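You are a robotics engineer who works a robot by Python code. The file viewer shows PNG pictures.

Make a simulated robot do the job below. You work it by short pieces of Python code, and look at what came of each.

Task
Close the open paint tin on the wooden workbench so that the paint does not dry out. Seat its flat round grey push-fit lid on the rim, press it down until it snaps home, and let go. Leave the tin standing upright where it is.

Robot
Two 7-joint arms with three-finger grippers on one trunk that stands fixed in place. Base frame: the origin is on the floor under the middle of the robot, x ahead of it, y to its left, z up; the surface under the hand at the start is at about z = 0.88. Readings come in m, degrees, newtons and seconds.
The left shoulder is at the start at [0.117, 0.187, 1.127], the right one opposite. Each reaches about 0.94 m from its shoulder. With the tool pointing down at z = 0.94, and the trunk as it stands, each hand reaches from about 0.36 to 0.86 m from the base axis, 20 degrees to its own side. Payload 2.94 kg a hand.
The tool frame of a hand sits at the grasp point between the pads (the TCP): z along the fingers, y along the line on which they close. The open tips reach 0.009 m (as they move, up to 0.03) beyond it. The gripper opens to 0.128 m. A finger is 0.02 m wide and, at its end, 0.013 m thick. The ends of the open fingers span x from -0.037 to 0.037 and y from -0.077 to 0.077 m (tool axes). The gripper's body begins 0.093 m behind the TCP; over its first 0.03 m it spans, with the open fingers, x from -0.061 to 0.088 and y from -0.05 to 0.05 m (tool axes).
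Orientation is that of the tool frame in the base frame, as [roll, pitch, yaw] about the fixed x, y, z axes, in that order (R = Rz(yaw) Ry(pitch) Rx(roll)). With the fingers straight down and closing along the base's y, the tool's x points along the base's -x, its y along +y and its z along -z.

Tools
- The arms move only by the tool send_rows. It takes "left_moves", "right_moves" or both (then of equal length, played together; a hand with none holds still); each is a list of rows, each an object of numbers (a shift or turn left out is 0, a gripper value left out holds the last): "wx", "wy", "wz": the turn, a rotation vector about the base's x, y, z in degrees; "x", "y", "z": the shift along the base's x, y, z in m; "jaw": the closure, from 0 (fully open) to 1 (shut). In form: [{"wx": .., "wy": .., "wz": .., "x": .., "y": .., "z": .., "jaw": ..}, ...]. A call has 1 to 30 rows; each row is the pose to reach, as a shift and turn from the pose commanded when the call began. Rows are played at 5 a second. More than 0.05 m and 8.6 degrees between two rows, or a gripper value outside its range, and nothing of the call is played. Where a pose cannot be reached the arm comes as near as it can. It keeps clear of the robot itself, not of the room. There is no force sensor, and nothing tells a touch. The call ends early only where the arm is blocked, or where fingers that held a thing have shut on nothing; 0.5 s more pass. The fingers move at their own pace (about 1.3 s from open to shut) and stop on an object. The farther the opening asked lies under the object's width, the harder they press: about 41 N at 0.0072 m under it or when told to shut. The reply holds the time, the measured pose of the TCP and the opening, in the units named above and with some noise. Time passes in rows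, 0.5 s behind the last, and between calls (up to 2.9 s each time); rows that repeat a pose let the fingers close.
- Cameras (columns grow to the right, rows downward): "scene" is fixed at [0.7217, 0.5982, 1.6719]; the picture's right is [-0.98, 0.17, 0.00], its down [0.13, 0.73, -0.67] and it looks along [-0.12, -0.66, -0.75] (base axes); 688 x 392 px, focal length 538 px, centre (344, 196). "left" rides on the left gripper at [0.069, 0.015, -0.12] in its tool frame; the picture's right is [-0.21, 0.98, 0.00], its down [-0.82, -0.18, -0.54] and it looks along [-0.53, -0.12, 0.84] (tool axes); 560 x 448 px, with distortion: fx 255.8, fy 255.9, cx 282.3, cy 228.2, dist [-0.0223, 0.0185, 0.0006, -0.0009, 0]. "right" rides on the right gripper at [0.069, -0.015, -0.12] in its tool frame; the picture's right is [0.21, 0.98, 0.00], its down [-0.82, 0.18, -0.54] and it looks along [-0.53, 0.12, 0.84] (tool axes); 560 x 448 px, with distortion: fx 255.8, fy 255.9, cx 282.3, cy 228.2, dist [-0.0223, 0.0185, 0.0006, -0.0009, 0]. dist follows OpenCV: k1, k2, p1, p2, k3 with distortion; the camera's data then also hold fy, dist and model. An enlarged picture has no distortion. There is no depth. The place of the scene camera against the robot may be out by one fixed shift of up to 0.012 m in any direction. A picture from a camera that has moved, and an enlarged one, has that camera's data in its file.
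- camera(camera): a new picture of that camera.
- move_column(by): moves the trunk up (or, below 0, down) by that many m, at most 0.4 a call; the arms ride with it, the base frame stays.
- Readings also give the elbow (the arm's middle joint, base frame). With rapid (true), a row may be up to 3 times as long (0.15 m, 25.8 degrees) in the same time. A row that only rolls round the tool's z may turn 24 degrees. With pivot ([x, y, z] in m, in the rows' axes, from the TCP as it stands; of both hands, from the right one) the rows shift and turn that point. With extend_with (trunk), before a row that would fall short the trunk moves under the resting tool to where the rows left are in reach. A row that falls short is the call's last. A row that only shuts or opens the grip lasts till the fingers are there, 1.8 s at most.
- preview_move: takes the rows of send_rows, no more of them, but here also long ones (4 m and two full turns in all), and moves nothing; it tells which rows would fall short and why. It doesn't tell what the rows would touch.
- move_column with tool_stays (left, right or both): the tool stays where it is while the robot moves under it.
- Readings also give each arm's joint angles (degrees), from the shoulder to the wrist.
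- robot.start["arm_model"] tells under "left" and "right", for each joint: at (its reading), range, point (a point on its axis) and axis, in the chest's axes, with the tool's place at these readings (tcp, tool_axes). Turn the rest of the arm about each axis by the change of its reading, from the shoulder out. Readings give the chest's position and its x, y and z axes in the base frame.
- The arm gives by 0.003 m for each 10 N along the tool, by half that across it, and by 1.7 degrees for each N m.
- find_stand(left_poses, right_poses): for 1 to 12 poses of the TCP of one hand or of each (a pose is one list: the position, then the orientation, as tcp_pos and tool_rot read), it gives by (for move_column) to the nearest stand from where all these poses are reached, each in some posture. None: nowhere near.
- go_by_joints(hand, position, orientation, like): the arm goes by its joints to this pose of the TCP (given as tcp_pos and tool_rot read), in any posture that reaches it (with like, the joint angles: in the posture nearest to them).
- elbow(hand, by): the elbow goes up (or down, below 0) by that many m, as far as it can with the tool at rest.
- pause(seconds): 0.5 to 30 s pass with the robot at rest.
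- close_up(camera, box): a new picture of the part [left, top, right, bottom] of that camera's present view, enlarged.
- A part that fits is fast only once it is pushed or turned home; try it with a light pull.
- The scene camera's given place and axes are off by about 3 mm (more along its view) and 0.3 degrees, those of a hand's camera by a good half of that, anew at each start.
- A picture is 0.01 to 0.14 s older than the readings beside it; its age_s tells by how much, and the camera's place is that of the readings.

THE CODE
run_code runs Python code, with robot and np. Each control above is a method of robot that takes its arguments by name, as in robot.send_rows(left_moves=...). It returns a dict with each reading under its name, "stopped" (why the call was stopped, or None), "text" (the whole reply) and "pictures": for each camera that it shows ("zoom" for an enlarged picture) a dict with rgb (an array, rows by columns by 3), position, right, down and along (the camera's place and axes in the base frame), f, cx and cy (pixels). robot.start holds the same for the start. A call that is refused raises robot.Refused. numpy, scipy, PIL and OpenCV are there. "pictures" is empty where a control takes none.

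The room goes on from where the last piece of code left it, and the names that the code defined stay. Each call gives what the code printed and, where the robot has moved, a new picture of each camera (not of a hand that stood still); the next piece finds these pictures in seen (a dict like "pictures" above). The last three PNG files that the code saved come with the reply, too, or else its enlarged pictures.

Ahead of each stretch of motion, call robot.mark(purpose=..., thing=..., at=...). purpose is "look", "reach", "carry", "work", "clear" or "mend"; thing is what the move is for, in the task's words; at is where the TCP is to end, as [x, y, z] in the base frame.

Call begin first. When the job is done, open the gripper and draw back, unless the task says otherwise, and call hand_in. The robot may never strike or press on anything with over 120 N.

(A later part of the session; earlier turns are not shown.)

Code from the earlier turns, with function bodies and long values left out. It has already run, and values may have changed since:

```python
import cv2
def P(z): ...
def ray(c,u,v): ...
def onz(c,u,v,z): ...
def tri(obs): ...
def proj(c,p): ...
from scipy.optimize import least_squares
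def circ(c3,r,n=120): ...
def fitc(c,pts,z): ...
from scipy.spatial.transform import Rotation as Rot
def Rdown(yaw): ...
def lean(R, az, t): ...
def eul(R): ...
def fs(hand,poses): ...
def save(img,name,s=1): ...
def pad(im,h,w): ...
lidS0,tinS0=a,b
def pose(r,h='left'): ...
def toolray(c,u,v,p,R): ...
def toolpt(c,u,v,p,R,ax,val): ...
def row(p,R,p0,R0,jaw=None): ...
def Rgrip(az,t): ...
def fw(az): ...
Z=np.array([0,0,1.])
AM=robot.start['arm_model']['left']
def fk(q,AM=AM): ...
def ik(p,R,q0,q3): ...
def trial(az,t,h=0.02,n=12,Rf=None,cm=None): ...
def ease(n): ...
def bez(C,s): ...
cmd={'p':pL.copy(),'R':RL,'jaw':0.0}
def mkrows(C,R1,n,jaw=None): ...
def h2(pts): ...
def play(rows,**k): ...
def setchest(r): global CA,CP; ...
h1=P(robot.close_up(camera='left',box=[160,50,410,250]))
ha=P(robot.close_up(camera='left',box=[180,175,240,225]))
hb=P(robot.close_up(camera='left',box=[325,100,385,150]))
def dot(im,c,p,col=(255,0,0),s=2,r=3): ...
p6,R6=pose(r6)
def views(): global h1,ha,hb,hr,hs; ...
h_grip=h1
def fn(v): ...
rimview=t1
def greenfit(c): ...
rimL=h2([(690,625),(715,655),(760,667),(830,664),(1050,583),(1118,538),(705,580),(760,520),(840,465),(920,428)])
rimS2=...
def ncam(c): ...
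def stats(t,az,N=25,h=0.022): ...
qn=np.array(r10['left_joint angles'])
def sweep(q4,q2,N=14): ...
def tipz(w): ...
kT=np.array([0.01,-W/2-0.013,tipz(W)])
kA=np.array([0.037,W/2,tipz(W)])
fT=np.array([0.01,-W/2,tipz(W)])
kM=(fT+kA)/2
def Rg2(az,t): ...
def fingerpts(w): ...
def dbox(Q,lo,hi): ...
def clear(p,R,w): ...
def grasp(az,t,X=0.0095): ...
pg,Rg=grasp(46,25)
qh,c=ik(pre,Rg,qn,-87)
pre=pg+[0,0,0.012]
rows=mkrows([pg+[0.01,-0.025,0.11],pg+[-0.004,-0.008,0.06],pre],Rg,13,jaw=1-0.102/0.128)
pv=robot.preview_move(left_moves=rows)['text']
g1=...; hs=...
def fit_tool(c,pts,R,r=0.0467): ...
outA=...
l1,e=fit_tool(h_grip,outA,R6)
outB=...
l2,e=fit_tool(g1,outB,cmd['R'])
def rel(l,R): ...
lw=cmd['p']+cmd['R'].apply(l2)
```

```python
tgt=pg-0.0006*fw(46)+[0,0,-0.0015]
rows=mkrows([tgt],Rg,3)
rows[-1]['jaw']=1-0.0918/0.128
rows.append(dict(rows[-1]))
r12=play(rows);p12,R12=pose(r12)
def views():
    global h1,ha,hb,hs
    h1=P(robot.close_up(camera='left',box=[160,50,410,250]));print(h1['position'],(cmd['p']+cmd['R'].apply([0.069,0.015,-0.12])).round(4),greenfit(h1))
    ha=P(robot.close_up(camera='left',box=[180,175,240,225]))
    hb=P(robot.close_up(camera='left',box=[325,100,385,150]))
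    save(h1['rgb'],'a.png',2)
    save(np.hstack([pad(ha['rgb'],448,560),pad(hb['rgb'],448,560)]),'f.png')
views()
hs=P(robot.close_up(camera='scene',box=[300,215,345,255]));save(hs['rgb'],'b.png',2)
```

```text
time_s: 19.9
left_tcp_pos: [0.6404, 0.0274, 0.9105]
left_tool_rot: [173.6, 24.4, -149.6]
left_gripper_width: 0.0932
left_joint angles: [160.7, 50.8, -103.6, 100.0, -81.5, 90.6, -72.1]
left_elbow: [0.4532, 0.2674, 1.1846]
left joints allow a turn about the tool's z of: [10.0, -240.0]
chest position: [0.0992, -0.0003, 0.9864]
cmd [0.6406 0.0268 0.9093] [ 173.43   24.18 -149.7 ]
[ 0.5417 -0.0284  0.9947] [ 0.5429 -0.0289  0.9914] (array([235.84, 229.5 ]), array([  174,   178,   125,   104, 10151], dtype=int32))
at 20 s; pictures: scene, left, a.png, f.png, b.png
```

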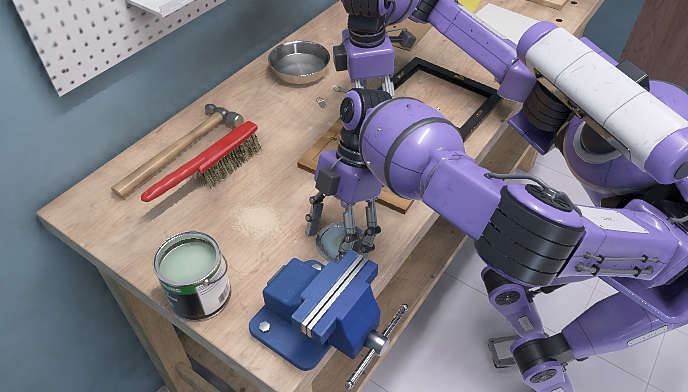

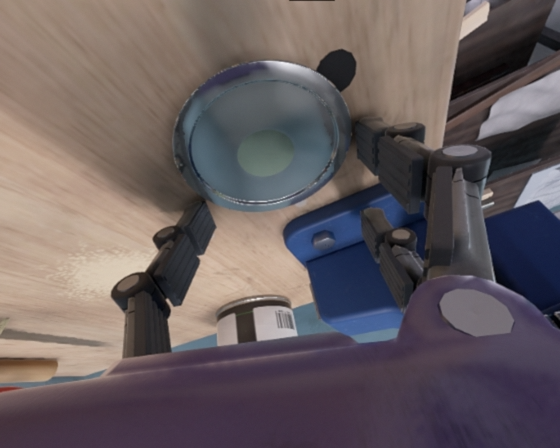

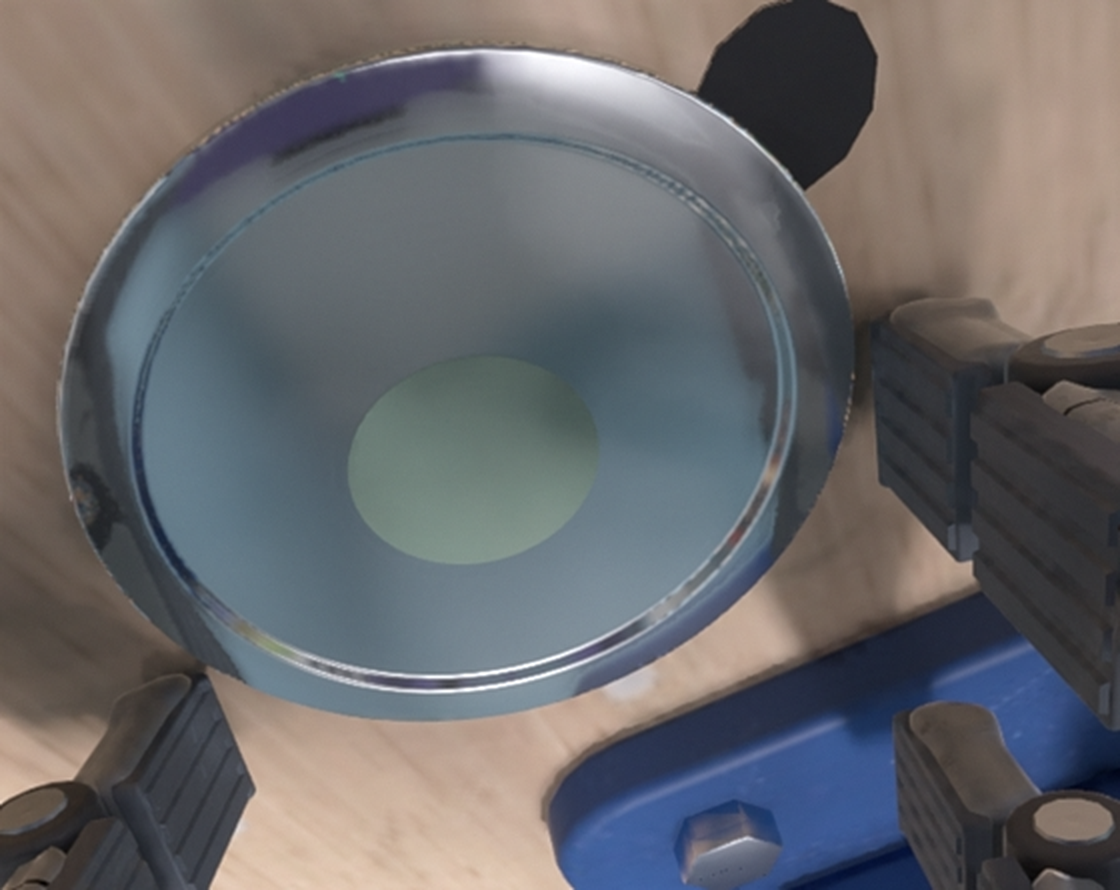

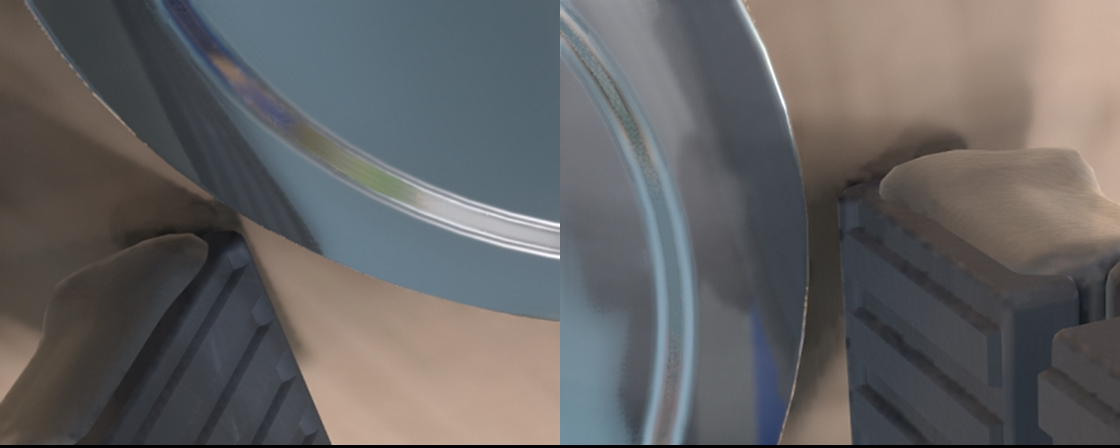

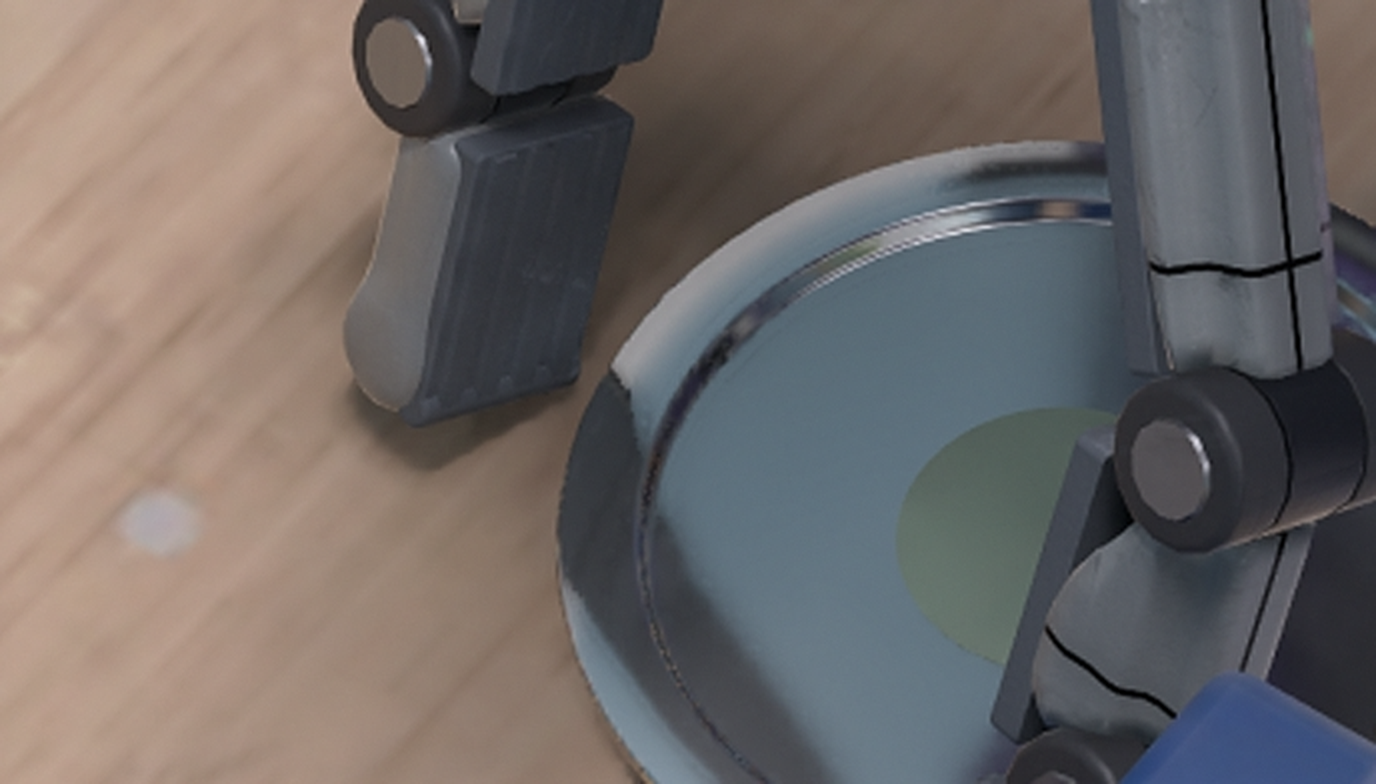

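```python
h_grip2=h1
outC=h2([(854,340),(835,460),(780,560),(690,635),(570,697),(430,721),(300,705),(190,655),(100,560),(58,410),(100,262),(200,150),(490,48),(660,78),(800,182)])
Rhold=Rot.from_matrix(np.array([h1['right'],h1['down'],h1['along']]).T@np.array([ncam(h1)[k] for k in('right','down','along')]));print(eul(Rhold))
lid_t,e=fit_tool(h1,outC,Rhold);print(lid_t.round(4),e,rel(lid_t,Rhold))
up_t=Rhold.inv().apply(Z)
def Rplace(az,extra): return lean(Rot.from_rotvec([0,0,np.radians(az-46)])*Rhold,az-8,extra)
Rt=Rplace(8,4);pt=np.array([0.8755,0.083,0.993])-Rt.apply(lid_t)
robot.mark(purpose='carry',thing='lid',at=[float(x) for x in pt])
rows=mkrows([cmd['p']+[0,0,0.03],cmd['p']+[0.002,-0.012,0.045]],Rplace(42,0),4)
pv=robot.preview_move(left_moves=rows)['text'];print(pv)
r13=play(rows);views()
```

```text
[173.4479849371381, 24.1895701474202, -149.51151880168769]
[ 0.03   -0.0024  0.0162] 0.0007223019887723503 [-0.009  -0.0005  0.0022  0.0036  0.0036]
every row is in reach
time_s: 21.4
left_tcp_pos: [0.6426, 0.0166, 0.9541]
left_tool_rot: [173.5, 24.0, -153.5]
left_gripper_width: 0.0932
left_joint angles: [160.9, 50.7, -97.7, 96.4, -81.3, 95.5, -78.1]
left_elbow: [0.45, 0.2635, 1.1877]
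left joints allow a turn about the tool's z of: [10.0, -250.0]
chest position: [0.0994, 0.0, 0.986]
cmd [0.6426 0.0148 0.9543] [ 173.45   24.19 -153.51]
[ 0.5425 -0.0331  1.0364] [ 0.5414 -0.0343  1.0364] (array([235.46, 228.22]), array([  174,   176,   124,   105, 10128], dtype=int32))
at 21 s; pictures: scene, left, a.png, f.png
```

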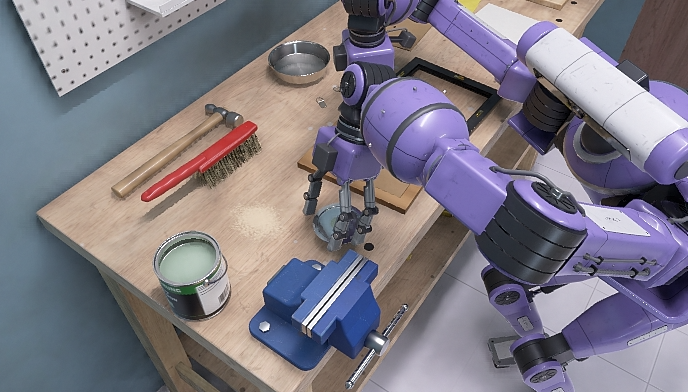

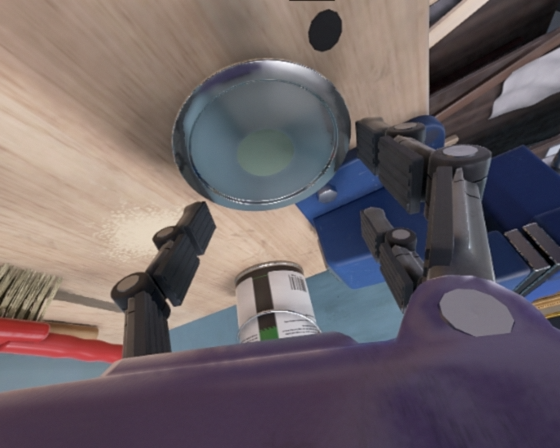

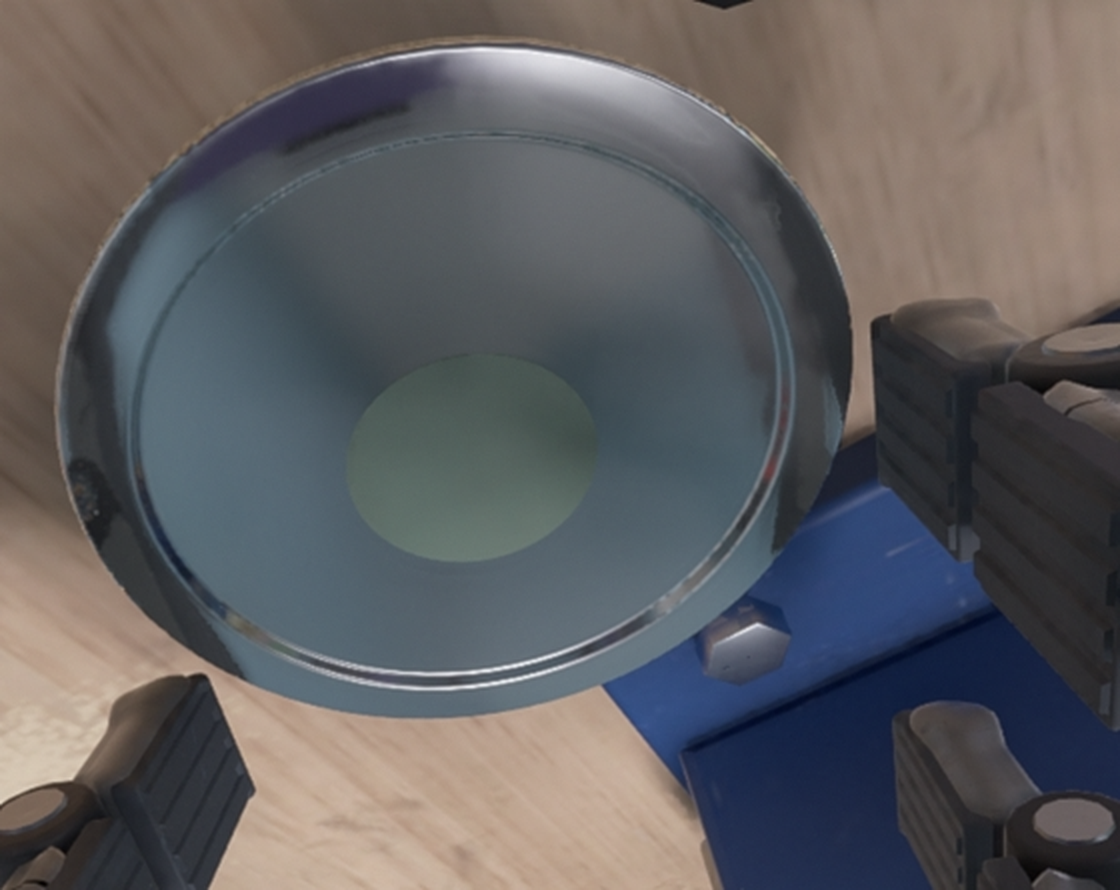

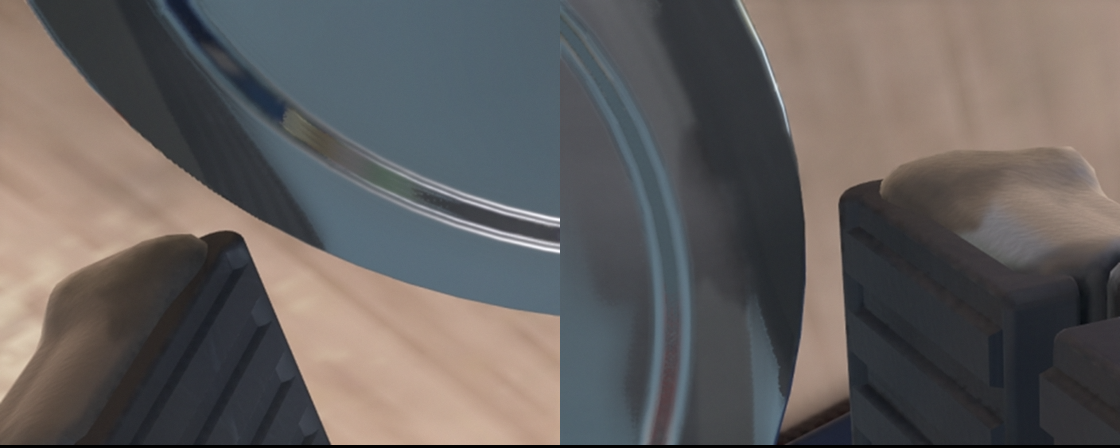

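```python
hA,haA,hbA=h1,ha,hb
r=robot.pause(seconds=0.5);print(r['time_s'],r['left_gripper_width'],r['left_joint angles'])
views()
def carryrows(az,extra,n,h=0.016):
    R=Rplace(az,extra);p=np.array([0.8755,0.083,0.993+h])-R.apply(lid_t)
    return mkrows([cmd['p']+[0.03,-0.01,0.075],p+[-0.13,-0.05,0.015],p],R,n),p,R
for az in (0,8):
  for extra in (4,6,8):
    for n in (12,16):
        print(az,extra,n,robot.preview_move(left_moves=carryrows(az,extra,n)[0])['text'][:120])
```

```text
21.9 0.0932 [160.9, 50.7, -97.7, 96.4, -81.2, 95.5, -78.1]
[ 0.5425 -0.0333  1.0364] [ 0.5414 -0.0343  1.0364] (array([235.39, 228.24]), array([  174,   176,   124,   105, 10102], dtype=int32))
0 4 12 left hand would fall short: row 11 (row 11: the arm would meet the robot's body; short by 0.022 m and 2.0 degrees; the l
0 4 16 left hand would fall short: row 14 (row 14: the arm would meet the robot's body; short by 0.01 m and 1.0 degrees; the la
0 6 12 left hand would fall short: row 11 (row 11: the arm would meet the robot's body; short by 0.021 m and 2.0 degrees; the l
0 6 16 left hand would fall short: row 14 (row 14: the arm would meet the robot's body; short by 0.01 m and 1.0 degrees; the la
0 8 12 left hand would fall short: row 11 (row 11: the arm would meet the robot's body; short by 0.022 m and 2.0 degrees; the l
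0 8 16 every row is in reach
8 4 12 left hand would fall short: row 11 (row 11: the arm would meet the robot's body; short by 0.022 m and 2.0 degrees; the l
8 4 16 left hand would fall short: row 14 (row 14: the arm would meet the robot's body; short by 0.02 m and 2.0 degrees; the la
8 6 12 left hand would fall short: row 11 (row 11: the arm would meet the robot's body; short by 0.022 m and 2.0 degrees; the l
8 6 16 left hand would fall short: row 14 (row 14: the arm would meet the robot's body; short by 0.009 m and 1.0 degrees; the l
8 8 12 left hand would fall short: row 12 (row 12: the arm would meet the robot's body; short by 0.008 m and 1.0 degrees; the l
8 8 16 every row is in reach
at 22 s; pictures: scene, a.png, f.png
```

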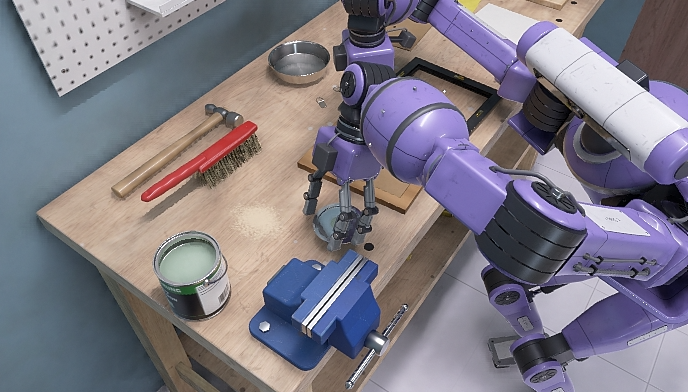

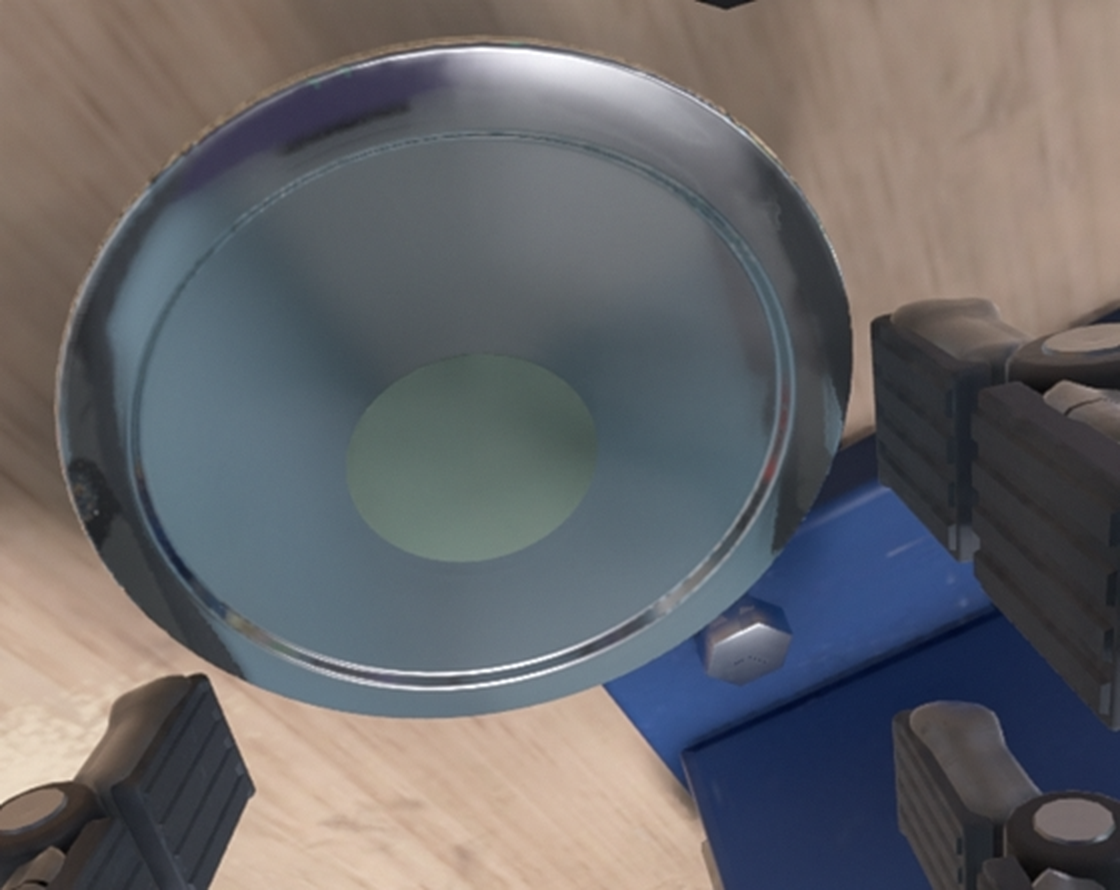

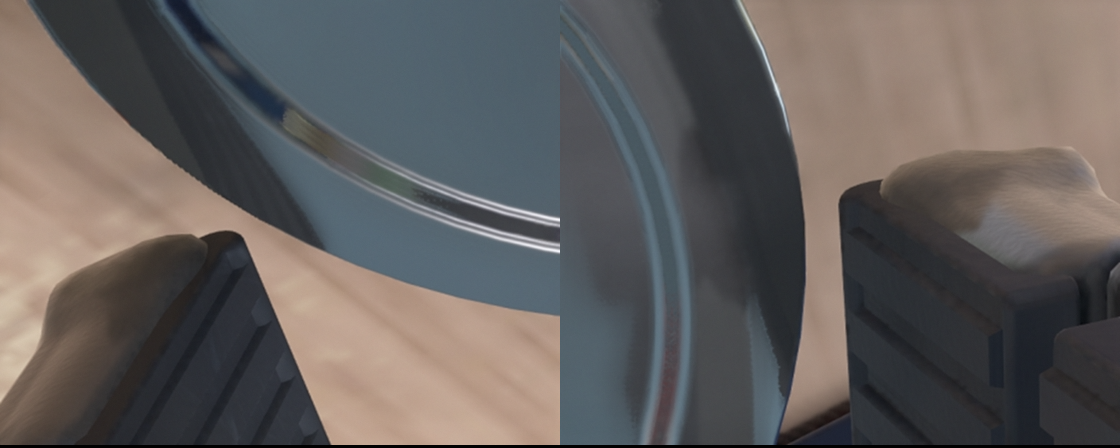

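```python
def shift(a,b,box):
    A=cv2.cvtColor(np.array(a['rgb']),cv2.COLOR_RGB2GRAY).astype(np.float32)[box[1]:box[3],box[0]:box[2]];B=cv2.cvtColor(np.array(b['rgb']),cv2.COLOR_RGB2GRAY).astype(np.float32)[box[1]:box[3],box[0]:box[2]]
    return cv2.findTransformECC(A,B,np.eye(2,3,dtype=np.float32),cv2.MOTION_TRANSLATION)[1][:,2]
print(shift(haA,ha,(150,20,540,220)),shift(hbA,hb,(0,20,200,420)))
Rw=Rplace(12,3);pw=np.array([0.775,0.048,1.016])-Rw.apply(lid_t)
rows=mkrows([cmd['p']+[0.025,-0.01,0.07],pw+[-0.06,-0.02,0],pw],Rw,11)
print(np.min([clear(cmd['p']+[rw[a] for a in 'xyz'],Rot.from_rotvec(np.radians([rw['w'+a] for a in 'xyz']))*cmd['R'],0.093) for rw in rows],0))
pv=robot.preview_move(left_moves=rows)['text'];print(pv)
if pv.startswith('every'):
    r14=play(rows);views();setchest(r14)
    t1=P(robot.close_up(camera='left',box=[230,130,390,258]));save(t1['rgb'],'b.png',2)
```

```text
[ 0.02225251 -0.02519173] [ 0.01911504 -0.00305546]
[0.0525 0.0503 0.0227 0.0256 0.0483]
every row is in reach
time_s: 23.7
left_tcp_pos: [0.7025, 0.0211, 1.0239]
left_tool_rot: [173.5, 25.5, -168.0]
left_gripper_width: 0.0932
left_joint angles: [161.0, 51.0, -92.4, 84.2, -85.3, 96.2, -103.3]
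left_elbow: [0.4493, 0.2672, 1.1911]
left joints allow a turn about the tool's z of: [40.0, -270.0]
chest position: [0.0994, 0.0, 0.9859]
stopped in row 7 (left hand): the arm was blocked (arm near the robot's body); the commanded pose is now the measured one
cmd [0.7025 0.0211 1.0239] [ 173.5   25.5 -168. ]
[ 0.5894 -0.0022  1.1055] [ 0.5904 -0.0014  1.1033] (array([235.77, 228.39]), array([ 175,  177,  124,  103, 9954], dtype=int32))
at 24 s; pictures: scene, left, a.png, f.png, b.png
```

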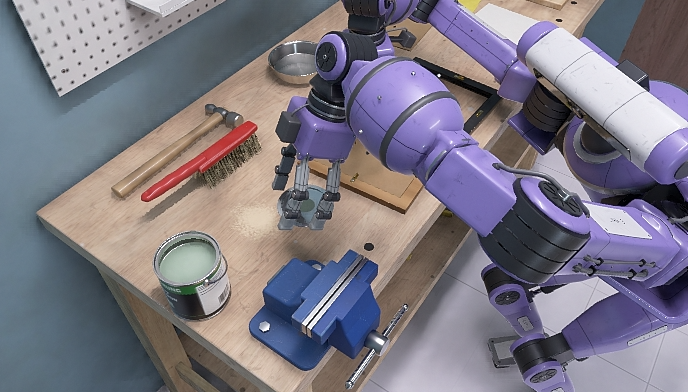

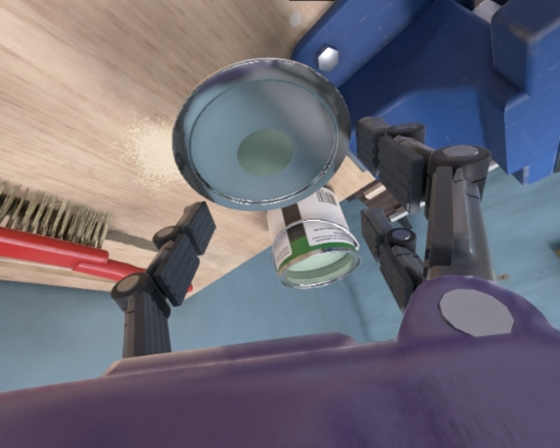

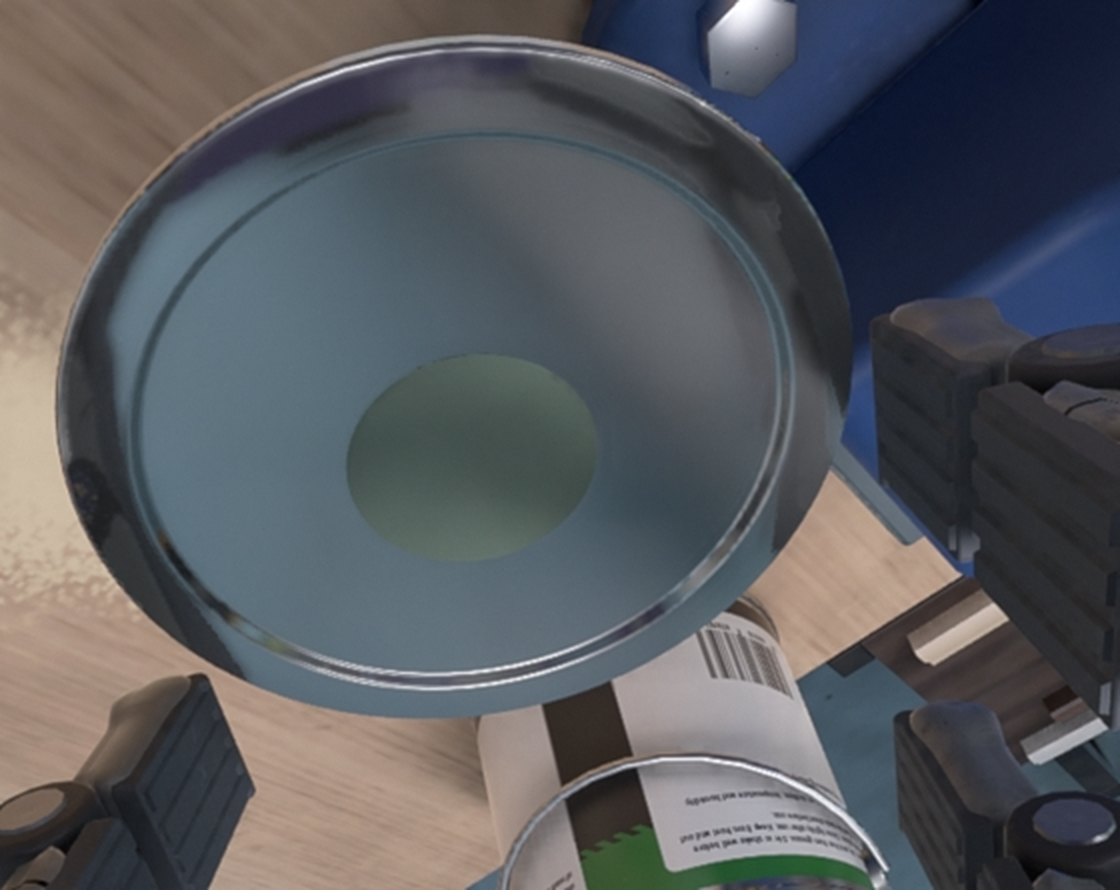

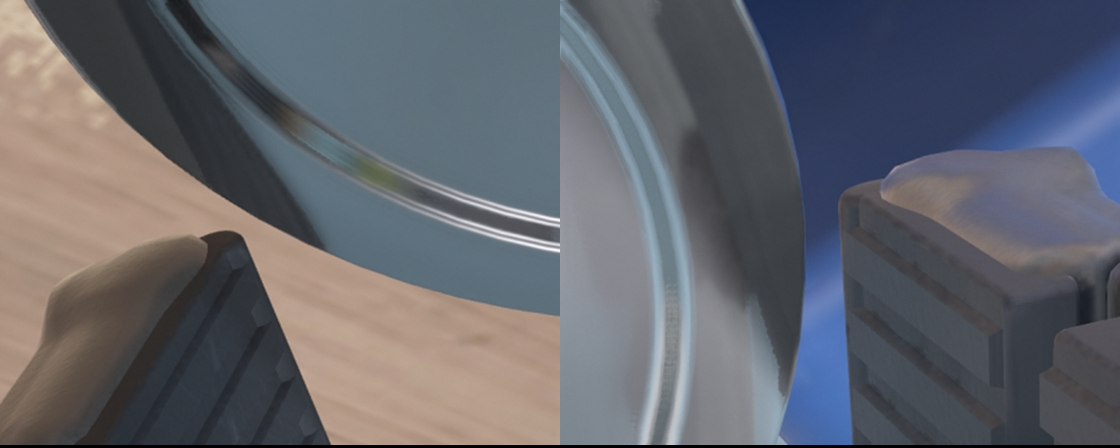

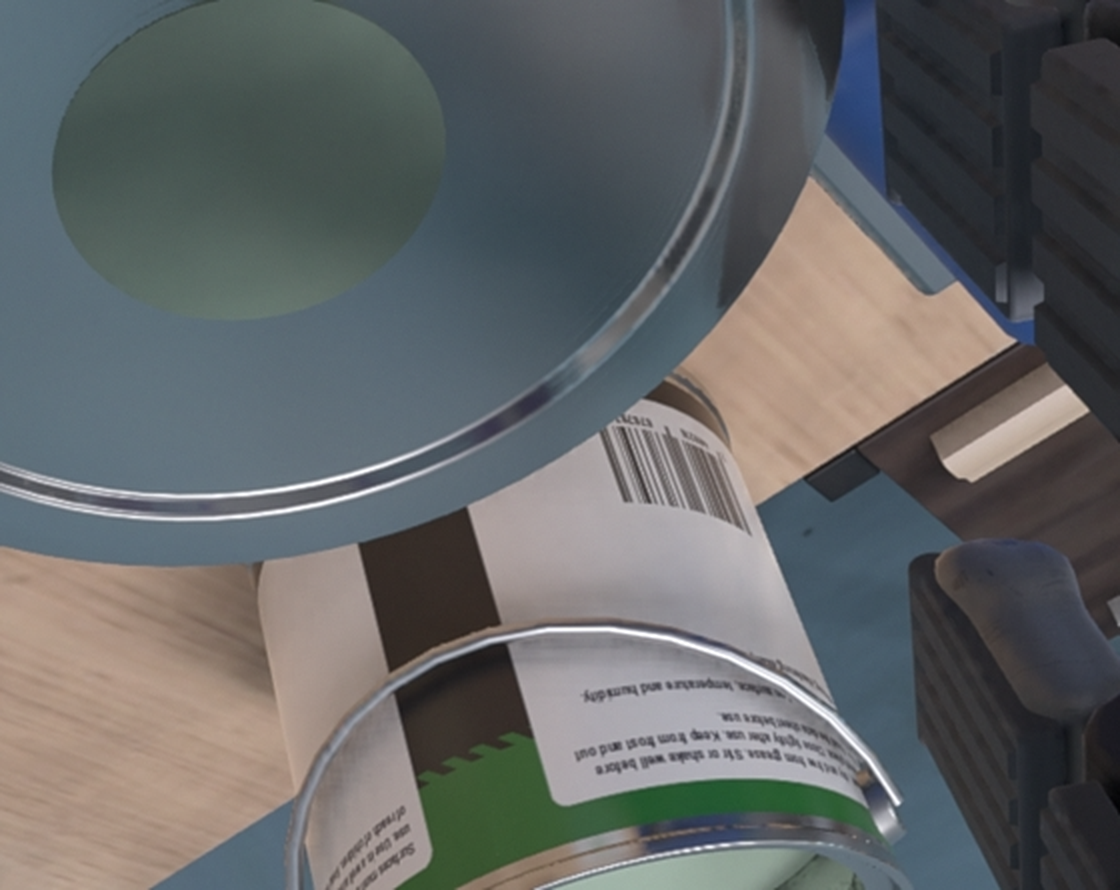

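```python
rim2=P(robot.close_up(camera='left',box=[268,222,372,305]));save(rim2['rgb'],'a.png',2)
qn=np.array(r14['left_joint angles'])
lid_t=lid_t+np.array([0.0003,-0.0001,0.0002])
lidpts=np.vstack([Rhold.inv().apply(circ([0,0,-0.004],0.049,36))+lid_t,fingerpts(0.093)])
TINC=np.array([0.8755,0.083,0.990])
def tinclear(p,R):
    Q=p+R.apply(lidpts);dr=np.hypot(*(Q[:,:2]-TINC[:2]).T)-0.056;dz=Q[:,2]-TINC[2]
    return np.where((dr>0)&(dz>0),np.hypot(dr,dz),np.maximum(dr,dz)).min()
def ik1(p,R,q0,q1):
    def f(q):
        pp,RRr,_=fk(q);return np.r_[(pp-p)*10,(RRr*R.inv()).as_rotvec(),(q[0]-q1)*0.001]
    rg=np.array(AM['range']);r=least_squares(f,np.clip(q0,rg[:,0]+1,rg[:,1]-1),bounds=(rg[:,0],rg[:,1]))
    return r.x,np.linalg.norm(r.fun[:3])/10
for az in (4,12):
  for extra,h in ((4,0),(6,0),(8,0),(8,0.02),(10,0.04),(12,0.05),(14,0.06)):
    R=Rplace(az,extra);p=TINC+[0,0,0.003+h]-R.apply(lid_t)
    qh,e=ik1(p,R,np.array([165,38,-128,44,-60,67,-150.]),168 if h else 162)
    print(az,extra,h,qh.round(0),round(e,4),round(min(tinclear(*fk(qn+s*(qh-qn))[:2]) for s in np.linspace(0,1,41)),4))
```

```text
4 4 0 [ 162.   37. -129.   37.  -52.   69. -165.] 0.0 -0.0359
4 6 0 [ 162.   40. -124.   43.  -59.   67. -161.] 0.0 -0.0289
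4 8 0 [ 162.   43. -120.   48.  -65.   65. -157.] 0.0 -0.0231
4 8 0.02 [ 168.   37. -140.   44.  -44.   62. -164.] 0.0 -0.0305
4 10 0.04 [ 168.   39. -133.   44.  -52.   63. -162.] 0.0 -0.016
4 12 0.05 [ 168.   41. -128.   47.  -59.   63. -159.] 0.0 -0.006
4 14 0.06 [ 168.   43. -124.   49.  -64.   63. -156.] 0.0 0.0035
12 4 0 [ 162.   34. -134.   34.  -50.   71. -158.] 0.0 -0.0413
12 6 0 [ 162.   37. -126.   40.  -60.   69. -153.] 0.0 -0.0316
12 8 0 [ 162.   40. -122.   45.  -67.   68. -149.] 0.0 -0.0245
12 8 0.02 [ 168.   33. -145.   41.  -42.   64. -157.] 0.0 -0.0359
12 10 0.04 [ 168.   36. -137.   42.  -52.   65. -154.] 0.0 -0.0196
12 12 0.05 [ 168.   38. -131.   44.  -60.   66. -151.] 0.0 -0.0093
12 14 0.06 [ 168.   40. -126.   47.  -66.   66. -148.] 0.0 0.0008
at 24 s; pictures: a.png
```

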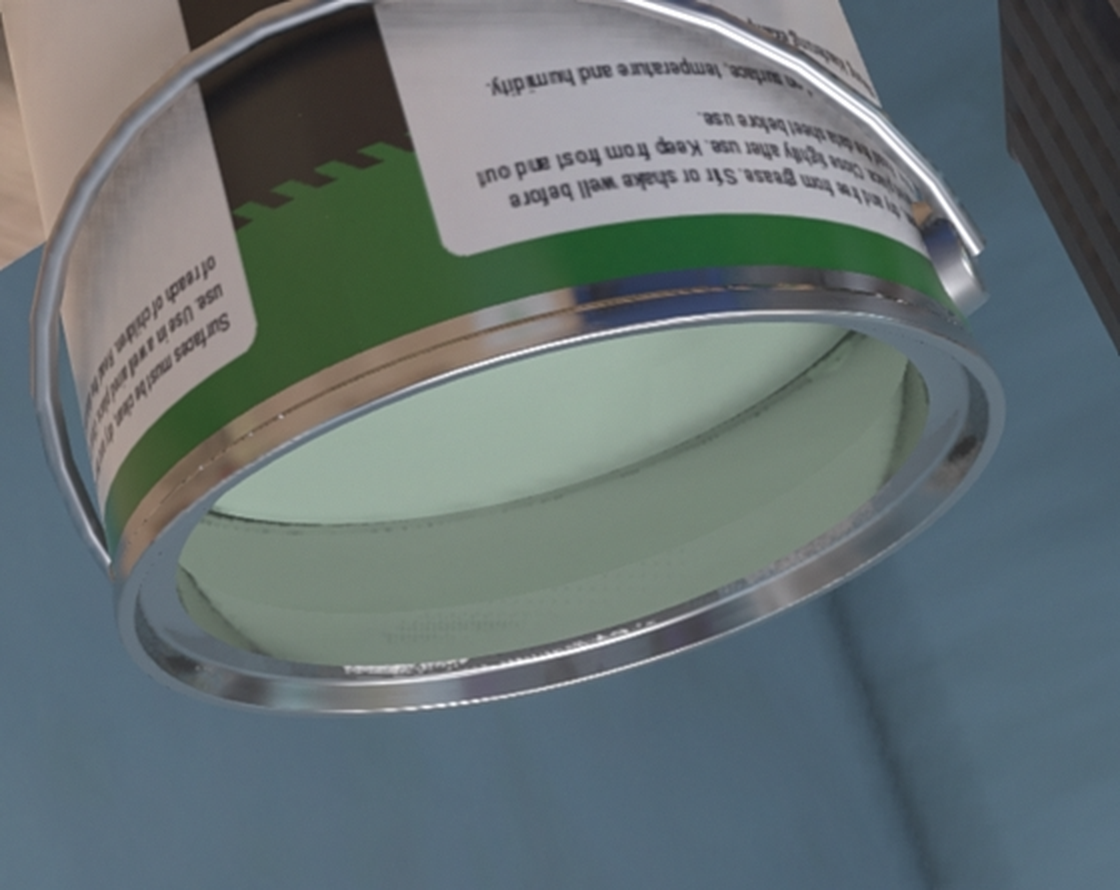

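```python
rimL2=h2([(116,620),(135,668),(200,700),(350,714),(500,698),(650,662),(800,600),(920,527),(985,460),(1005,400),(975,355),(900,318),(750,306),(600,326),(450,360),(300,420),(200,487),(135,560)])
for z in (0.986,0.988,0.990,0.992,0.994):
    print(z,fitc(rim2,rimL2,z),fitc(rimview,rimL,z),fitc(tinS0,rimS2,z))
def hop(q0,L,az,extra,q1):
    R=Rplace(az,extra);p=np.array(L)-R.apply(lid_t)
    qh,e=ik1(p,R,np.array([165,45,-115,54,-70,70,-140.]),q1)
    path=[fk(q0+s*(qh-q0))[:2] for s in np.linspace(0,1,31)]
    print(L,az,extra,qh.round(0),round(e,4),'tin',round(min(tinclear(*x) for x in path),4),'vice',np.min([clear(*x,0.093) for x in path]))
    return p,R,qh
for L1,e1 in (([0.79,0.055,1.04],7),([0.80,0.058,1.045],8),([0.81,0.062,1.05],9)):
    H1=hop(qn,L1,12,e1,166)
    for h,e2 in ((1.012,7),(1.018,8)):
        H2=hop(H1[2],[0.8755,0.083,h],8,e2,166)
```

```text
0.986 (array([0.8837, 0.0867, 0.0534]), np.float64(0.0011)) (array([0.8838, 0.0875, 0.0544]), np.float64(0.0005)) (array([0.8773, 0.0765, 0.0516]), np.float64(0.0009))
0.988 (array([0.8788, 0.0852, 0.0525]), np.float64(0.001)) (array([0.8788, 0.0869, 0.0535]), np.float64(0.0005)) (array([0.8768, 0.078 , 0.0515]), np.float64(0.0009))
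0.99 (array([0.8738, 0.0837, 0.0516]), np.float64(0.001)) (array([0.8738, 0.0863, 0.0525]), np.float64(0.0005)) (array([0.8764, 0.0795, 0.0513]), np.float64(0.0009))
0.992 (array([0.8689, 0.0822, 0.0507]), np.float64(0.001)) (array([0.8688, 0.0856, 0.0516]), np.float64(0.0005)) (array([0.8759, 0.081 , 0.0512]), np.float64(0.0009))
0.994 (array([0.864 , 0.0807, 0.0498]), np.float64(0.001)) (array([0.8638, 0.085 , 0.0506]), np.float64(0.0005)) (array([0.8755, 0.0826, 0.051 ]), np.float64(0.0009))
[0.79, 0.055, 1.04] 12 7 [ 166.   49. -106.   66.  -81.   80. -135.] 0.0 tin 0.0375 vice 0.0354
[0.8755, 0.083, 1.012] 8 7 [ 166.   36. -137.   40.  -48.   66. -160.] 0.0 tin 0.0061 vice 0.0623
[0.8755, 0.083, 1.018] 8 8 [ 166.   37. -133.   41.  -53.   66. -159.] 0.0 tin 0.0131 vice 0.0667
[0.8, 0.058, 1.045] 12 8 [ 166.   48. -106.   63.  -81.   79. -136.] 0.0 tin 0.0371 vice 0.0354
[0.8755, 0.083, 1.012] 8 7 [ 166.   36. -137.   40.  -48.   66. -160.] 0.0 tin 0.0086 vice 0.0706
[0.8755, 0.083, 1.018] 8 8 [ 166.   37. -133.   41.  -53.   66. -159.] 0.0 tin 0.0142 vice 0.0749
[0.81, 0.062, 1.05] 12 9 [ 166.   48. -107.   61.  -81.   78. -138.] 0.0 tin 0.0363 vice 0.0353
[0.8755, 0.083, 1.012] 8 7 [ 166.   36. -137.   40.  -48.   66. -160.] 0.0 tin 0.0095 vice 0.0789
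[0.8755, 0.083, 1.018] 8 8 [ 166.   37. -133.   41.  -53.   66. -159.] 0.0 tin 0.0151 vice 0.0831
at 24 s; pictures: none, as the robot has not moved
```

```python
def gbj(p,R,q):
    r=robot.go_by_joints(hand='left',position=[float(x) for x in p],orientation=eul(R),like=[float(x) for x in q])
    if r['stopped']: cmd['p'],cmd['R']=pose(r)
    else: cmd['p'],cmd['R']=np.array(p),R
    print('\n'.join(x for x in r['text'].split('\n') if not x.startswith(('right','chest ax','trunk'))));print('cmd',cmd['p'].round(4),np.round(eul(cmd['R']),2));return r
H1=hop(qn,[0.805,0.06,1.042],10,8,166)
try:
    r15=gbj(*H1);views();setchest(r15);qn=np.array(r15['left_joint angles'])
    print(shift(haA,ha,(150,20,540,220)))
except robot.Refused as e: print('refused',e)
```

```text
[0.805, 0.06, 1.042] 10 8 [ 166.   49. -107.   63.  -80.   77. -139.] 0.0 tin 0.033 vice 0.0342
time_s: 25.1
left_tcp_pos: [0.8212, 0.059, 1.0718]
left_tool_rot: [172.4, 32.2, 174.2]
left_gripper_width: 0.0932
left_joint angles: [165.2, 49.0, -105.7, 63.4, -80.9, 78.0, -138.2]
left_elbow: [0.4414, 0.2515, 1.205]
chest position: [0.0993, -0.0002, 0.9865]
cmd [0.8218 0.0585 1.0722] [172.22  32.12 173.91]
[0.7003 0.0702 1.1383] [0.6996 0.0701 1.1379] (array([235.53, 228.26]), array([ 174,  178,  124,  102, 9938], dtype=int32))
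[-1.1919594 -1.5357459]
at 25 s; pictures: scene, left, a.png, f.png
```

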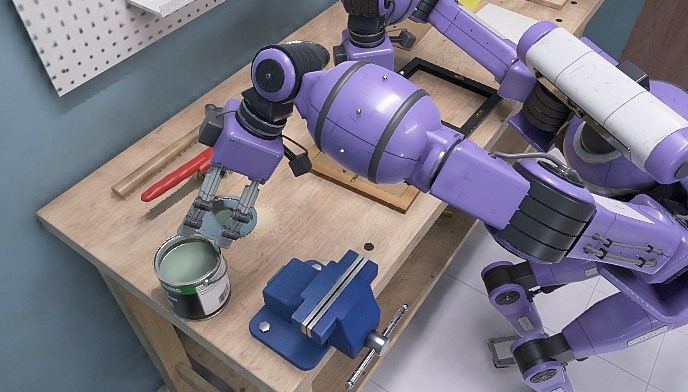

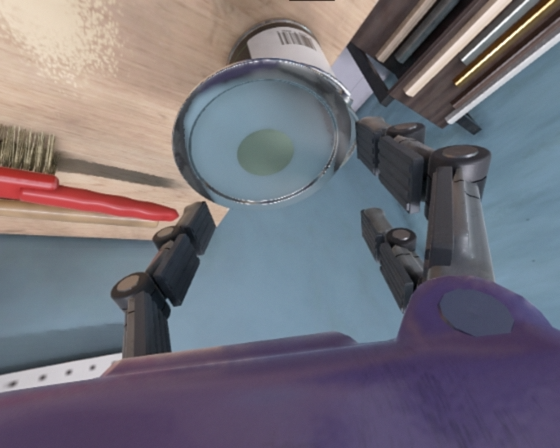

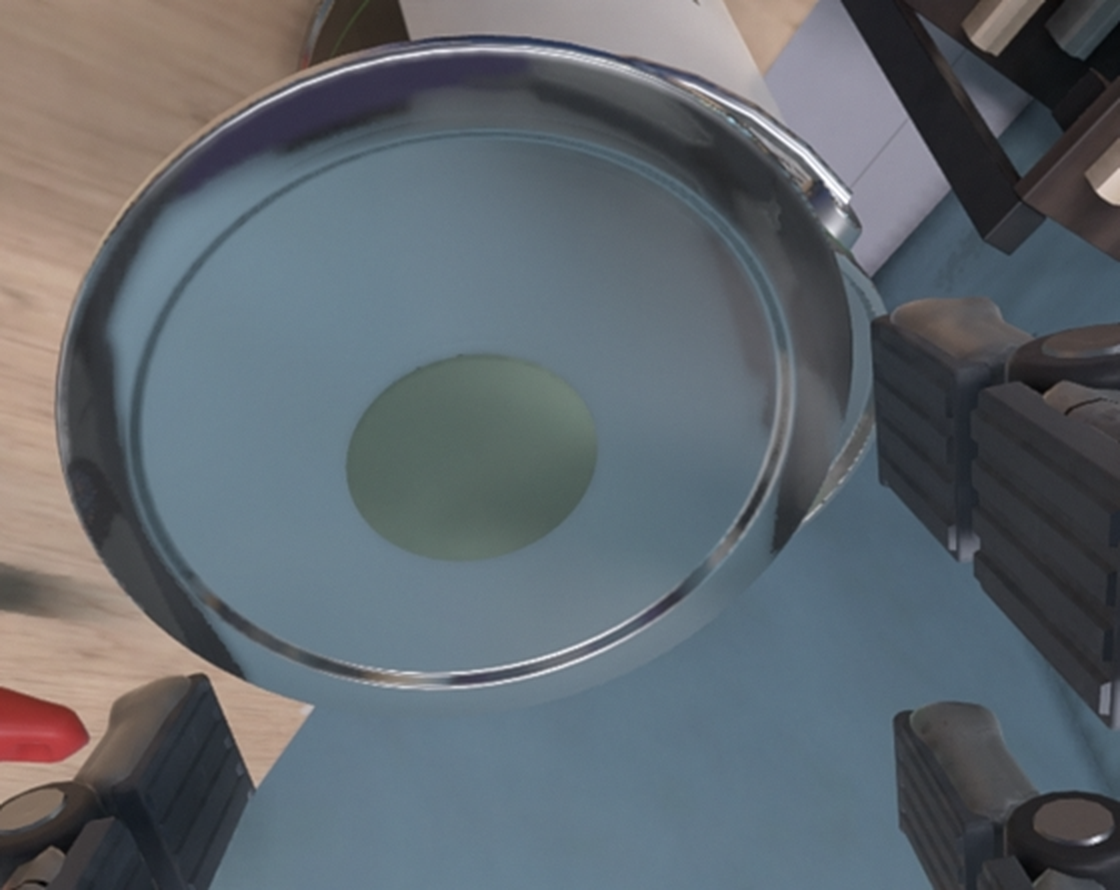

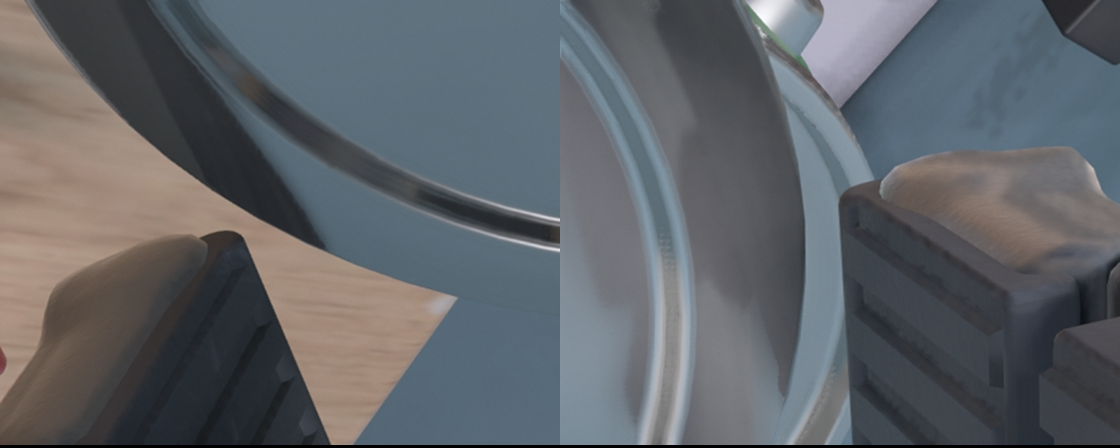

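```python
H2=hop(qn,[0.875,0.083,1.012],7,6,164)
try:
    r16=gbj(*H2);setchest(r16);qn=np.array(r16['left_joint angles'])
    t2=P(robot.close_up(camera='left',box=[140,20,390,220]));print(t2['position'],(cmd['p']+cmd['R'].apply([0.069,0.015,-0.12])).round(4))
    ts2=P(robot.close_up(camera='scene',box=[145,212,235,298]))
    save(t2['rgb'],'a.png',2);save(ts2['rgb'],'b.png',2)
except robot.Refused as e: print('refused',e)
```

```text
[0.875, 0.083, 1.012] 7 6 [ 164.   37. -131.   38.  -52.   68. -162.] 0.0 tin 0.0102 vice 0.0749
time_s: 26.6
left_tcp_pos: [0.8919, 0.0808, 1.0404]
left_tool_rot: [172.6, 30.3, 171.0]
left_gripper_width: 0.0928
left_joint angles: [163.5, 37.7, -127.3, 38.9, -55.9, 69.3, -160.6]
left_elbow: [0.4627, 0.1877, 1.1846]
chest position: [0.1006, -0.0001, 0.9859]
cmd [0.8928 0.0806 1.0416] [172.54  30.14 171.07]
[0.7733 0.099  1.1118] [0.7737 0.0986 1.1115]
at 27 s; pictures: scene, left, a.png, b.png
```

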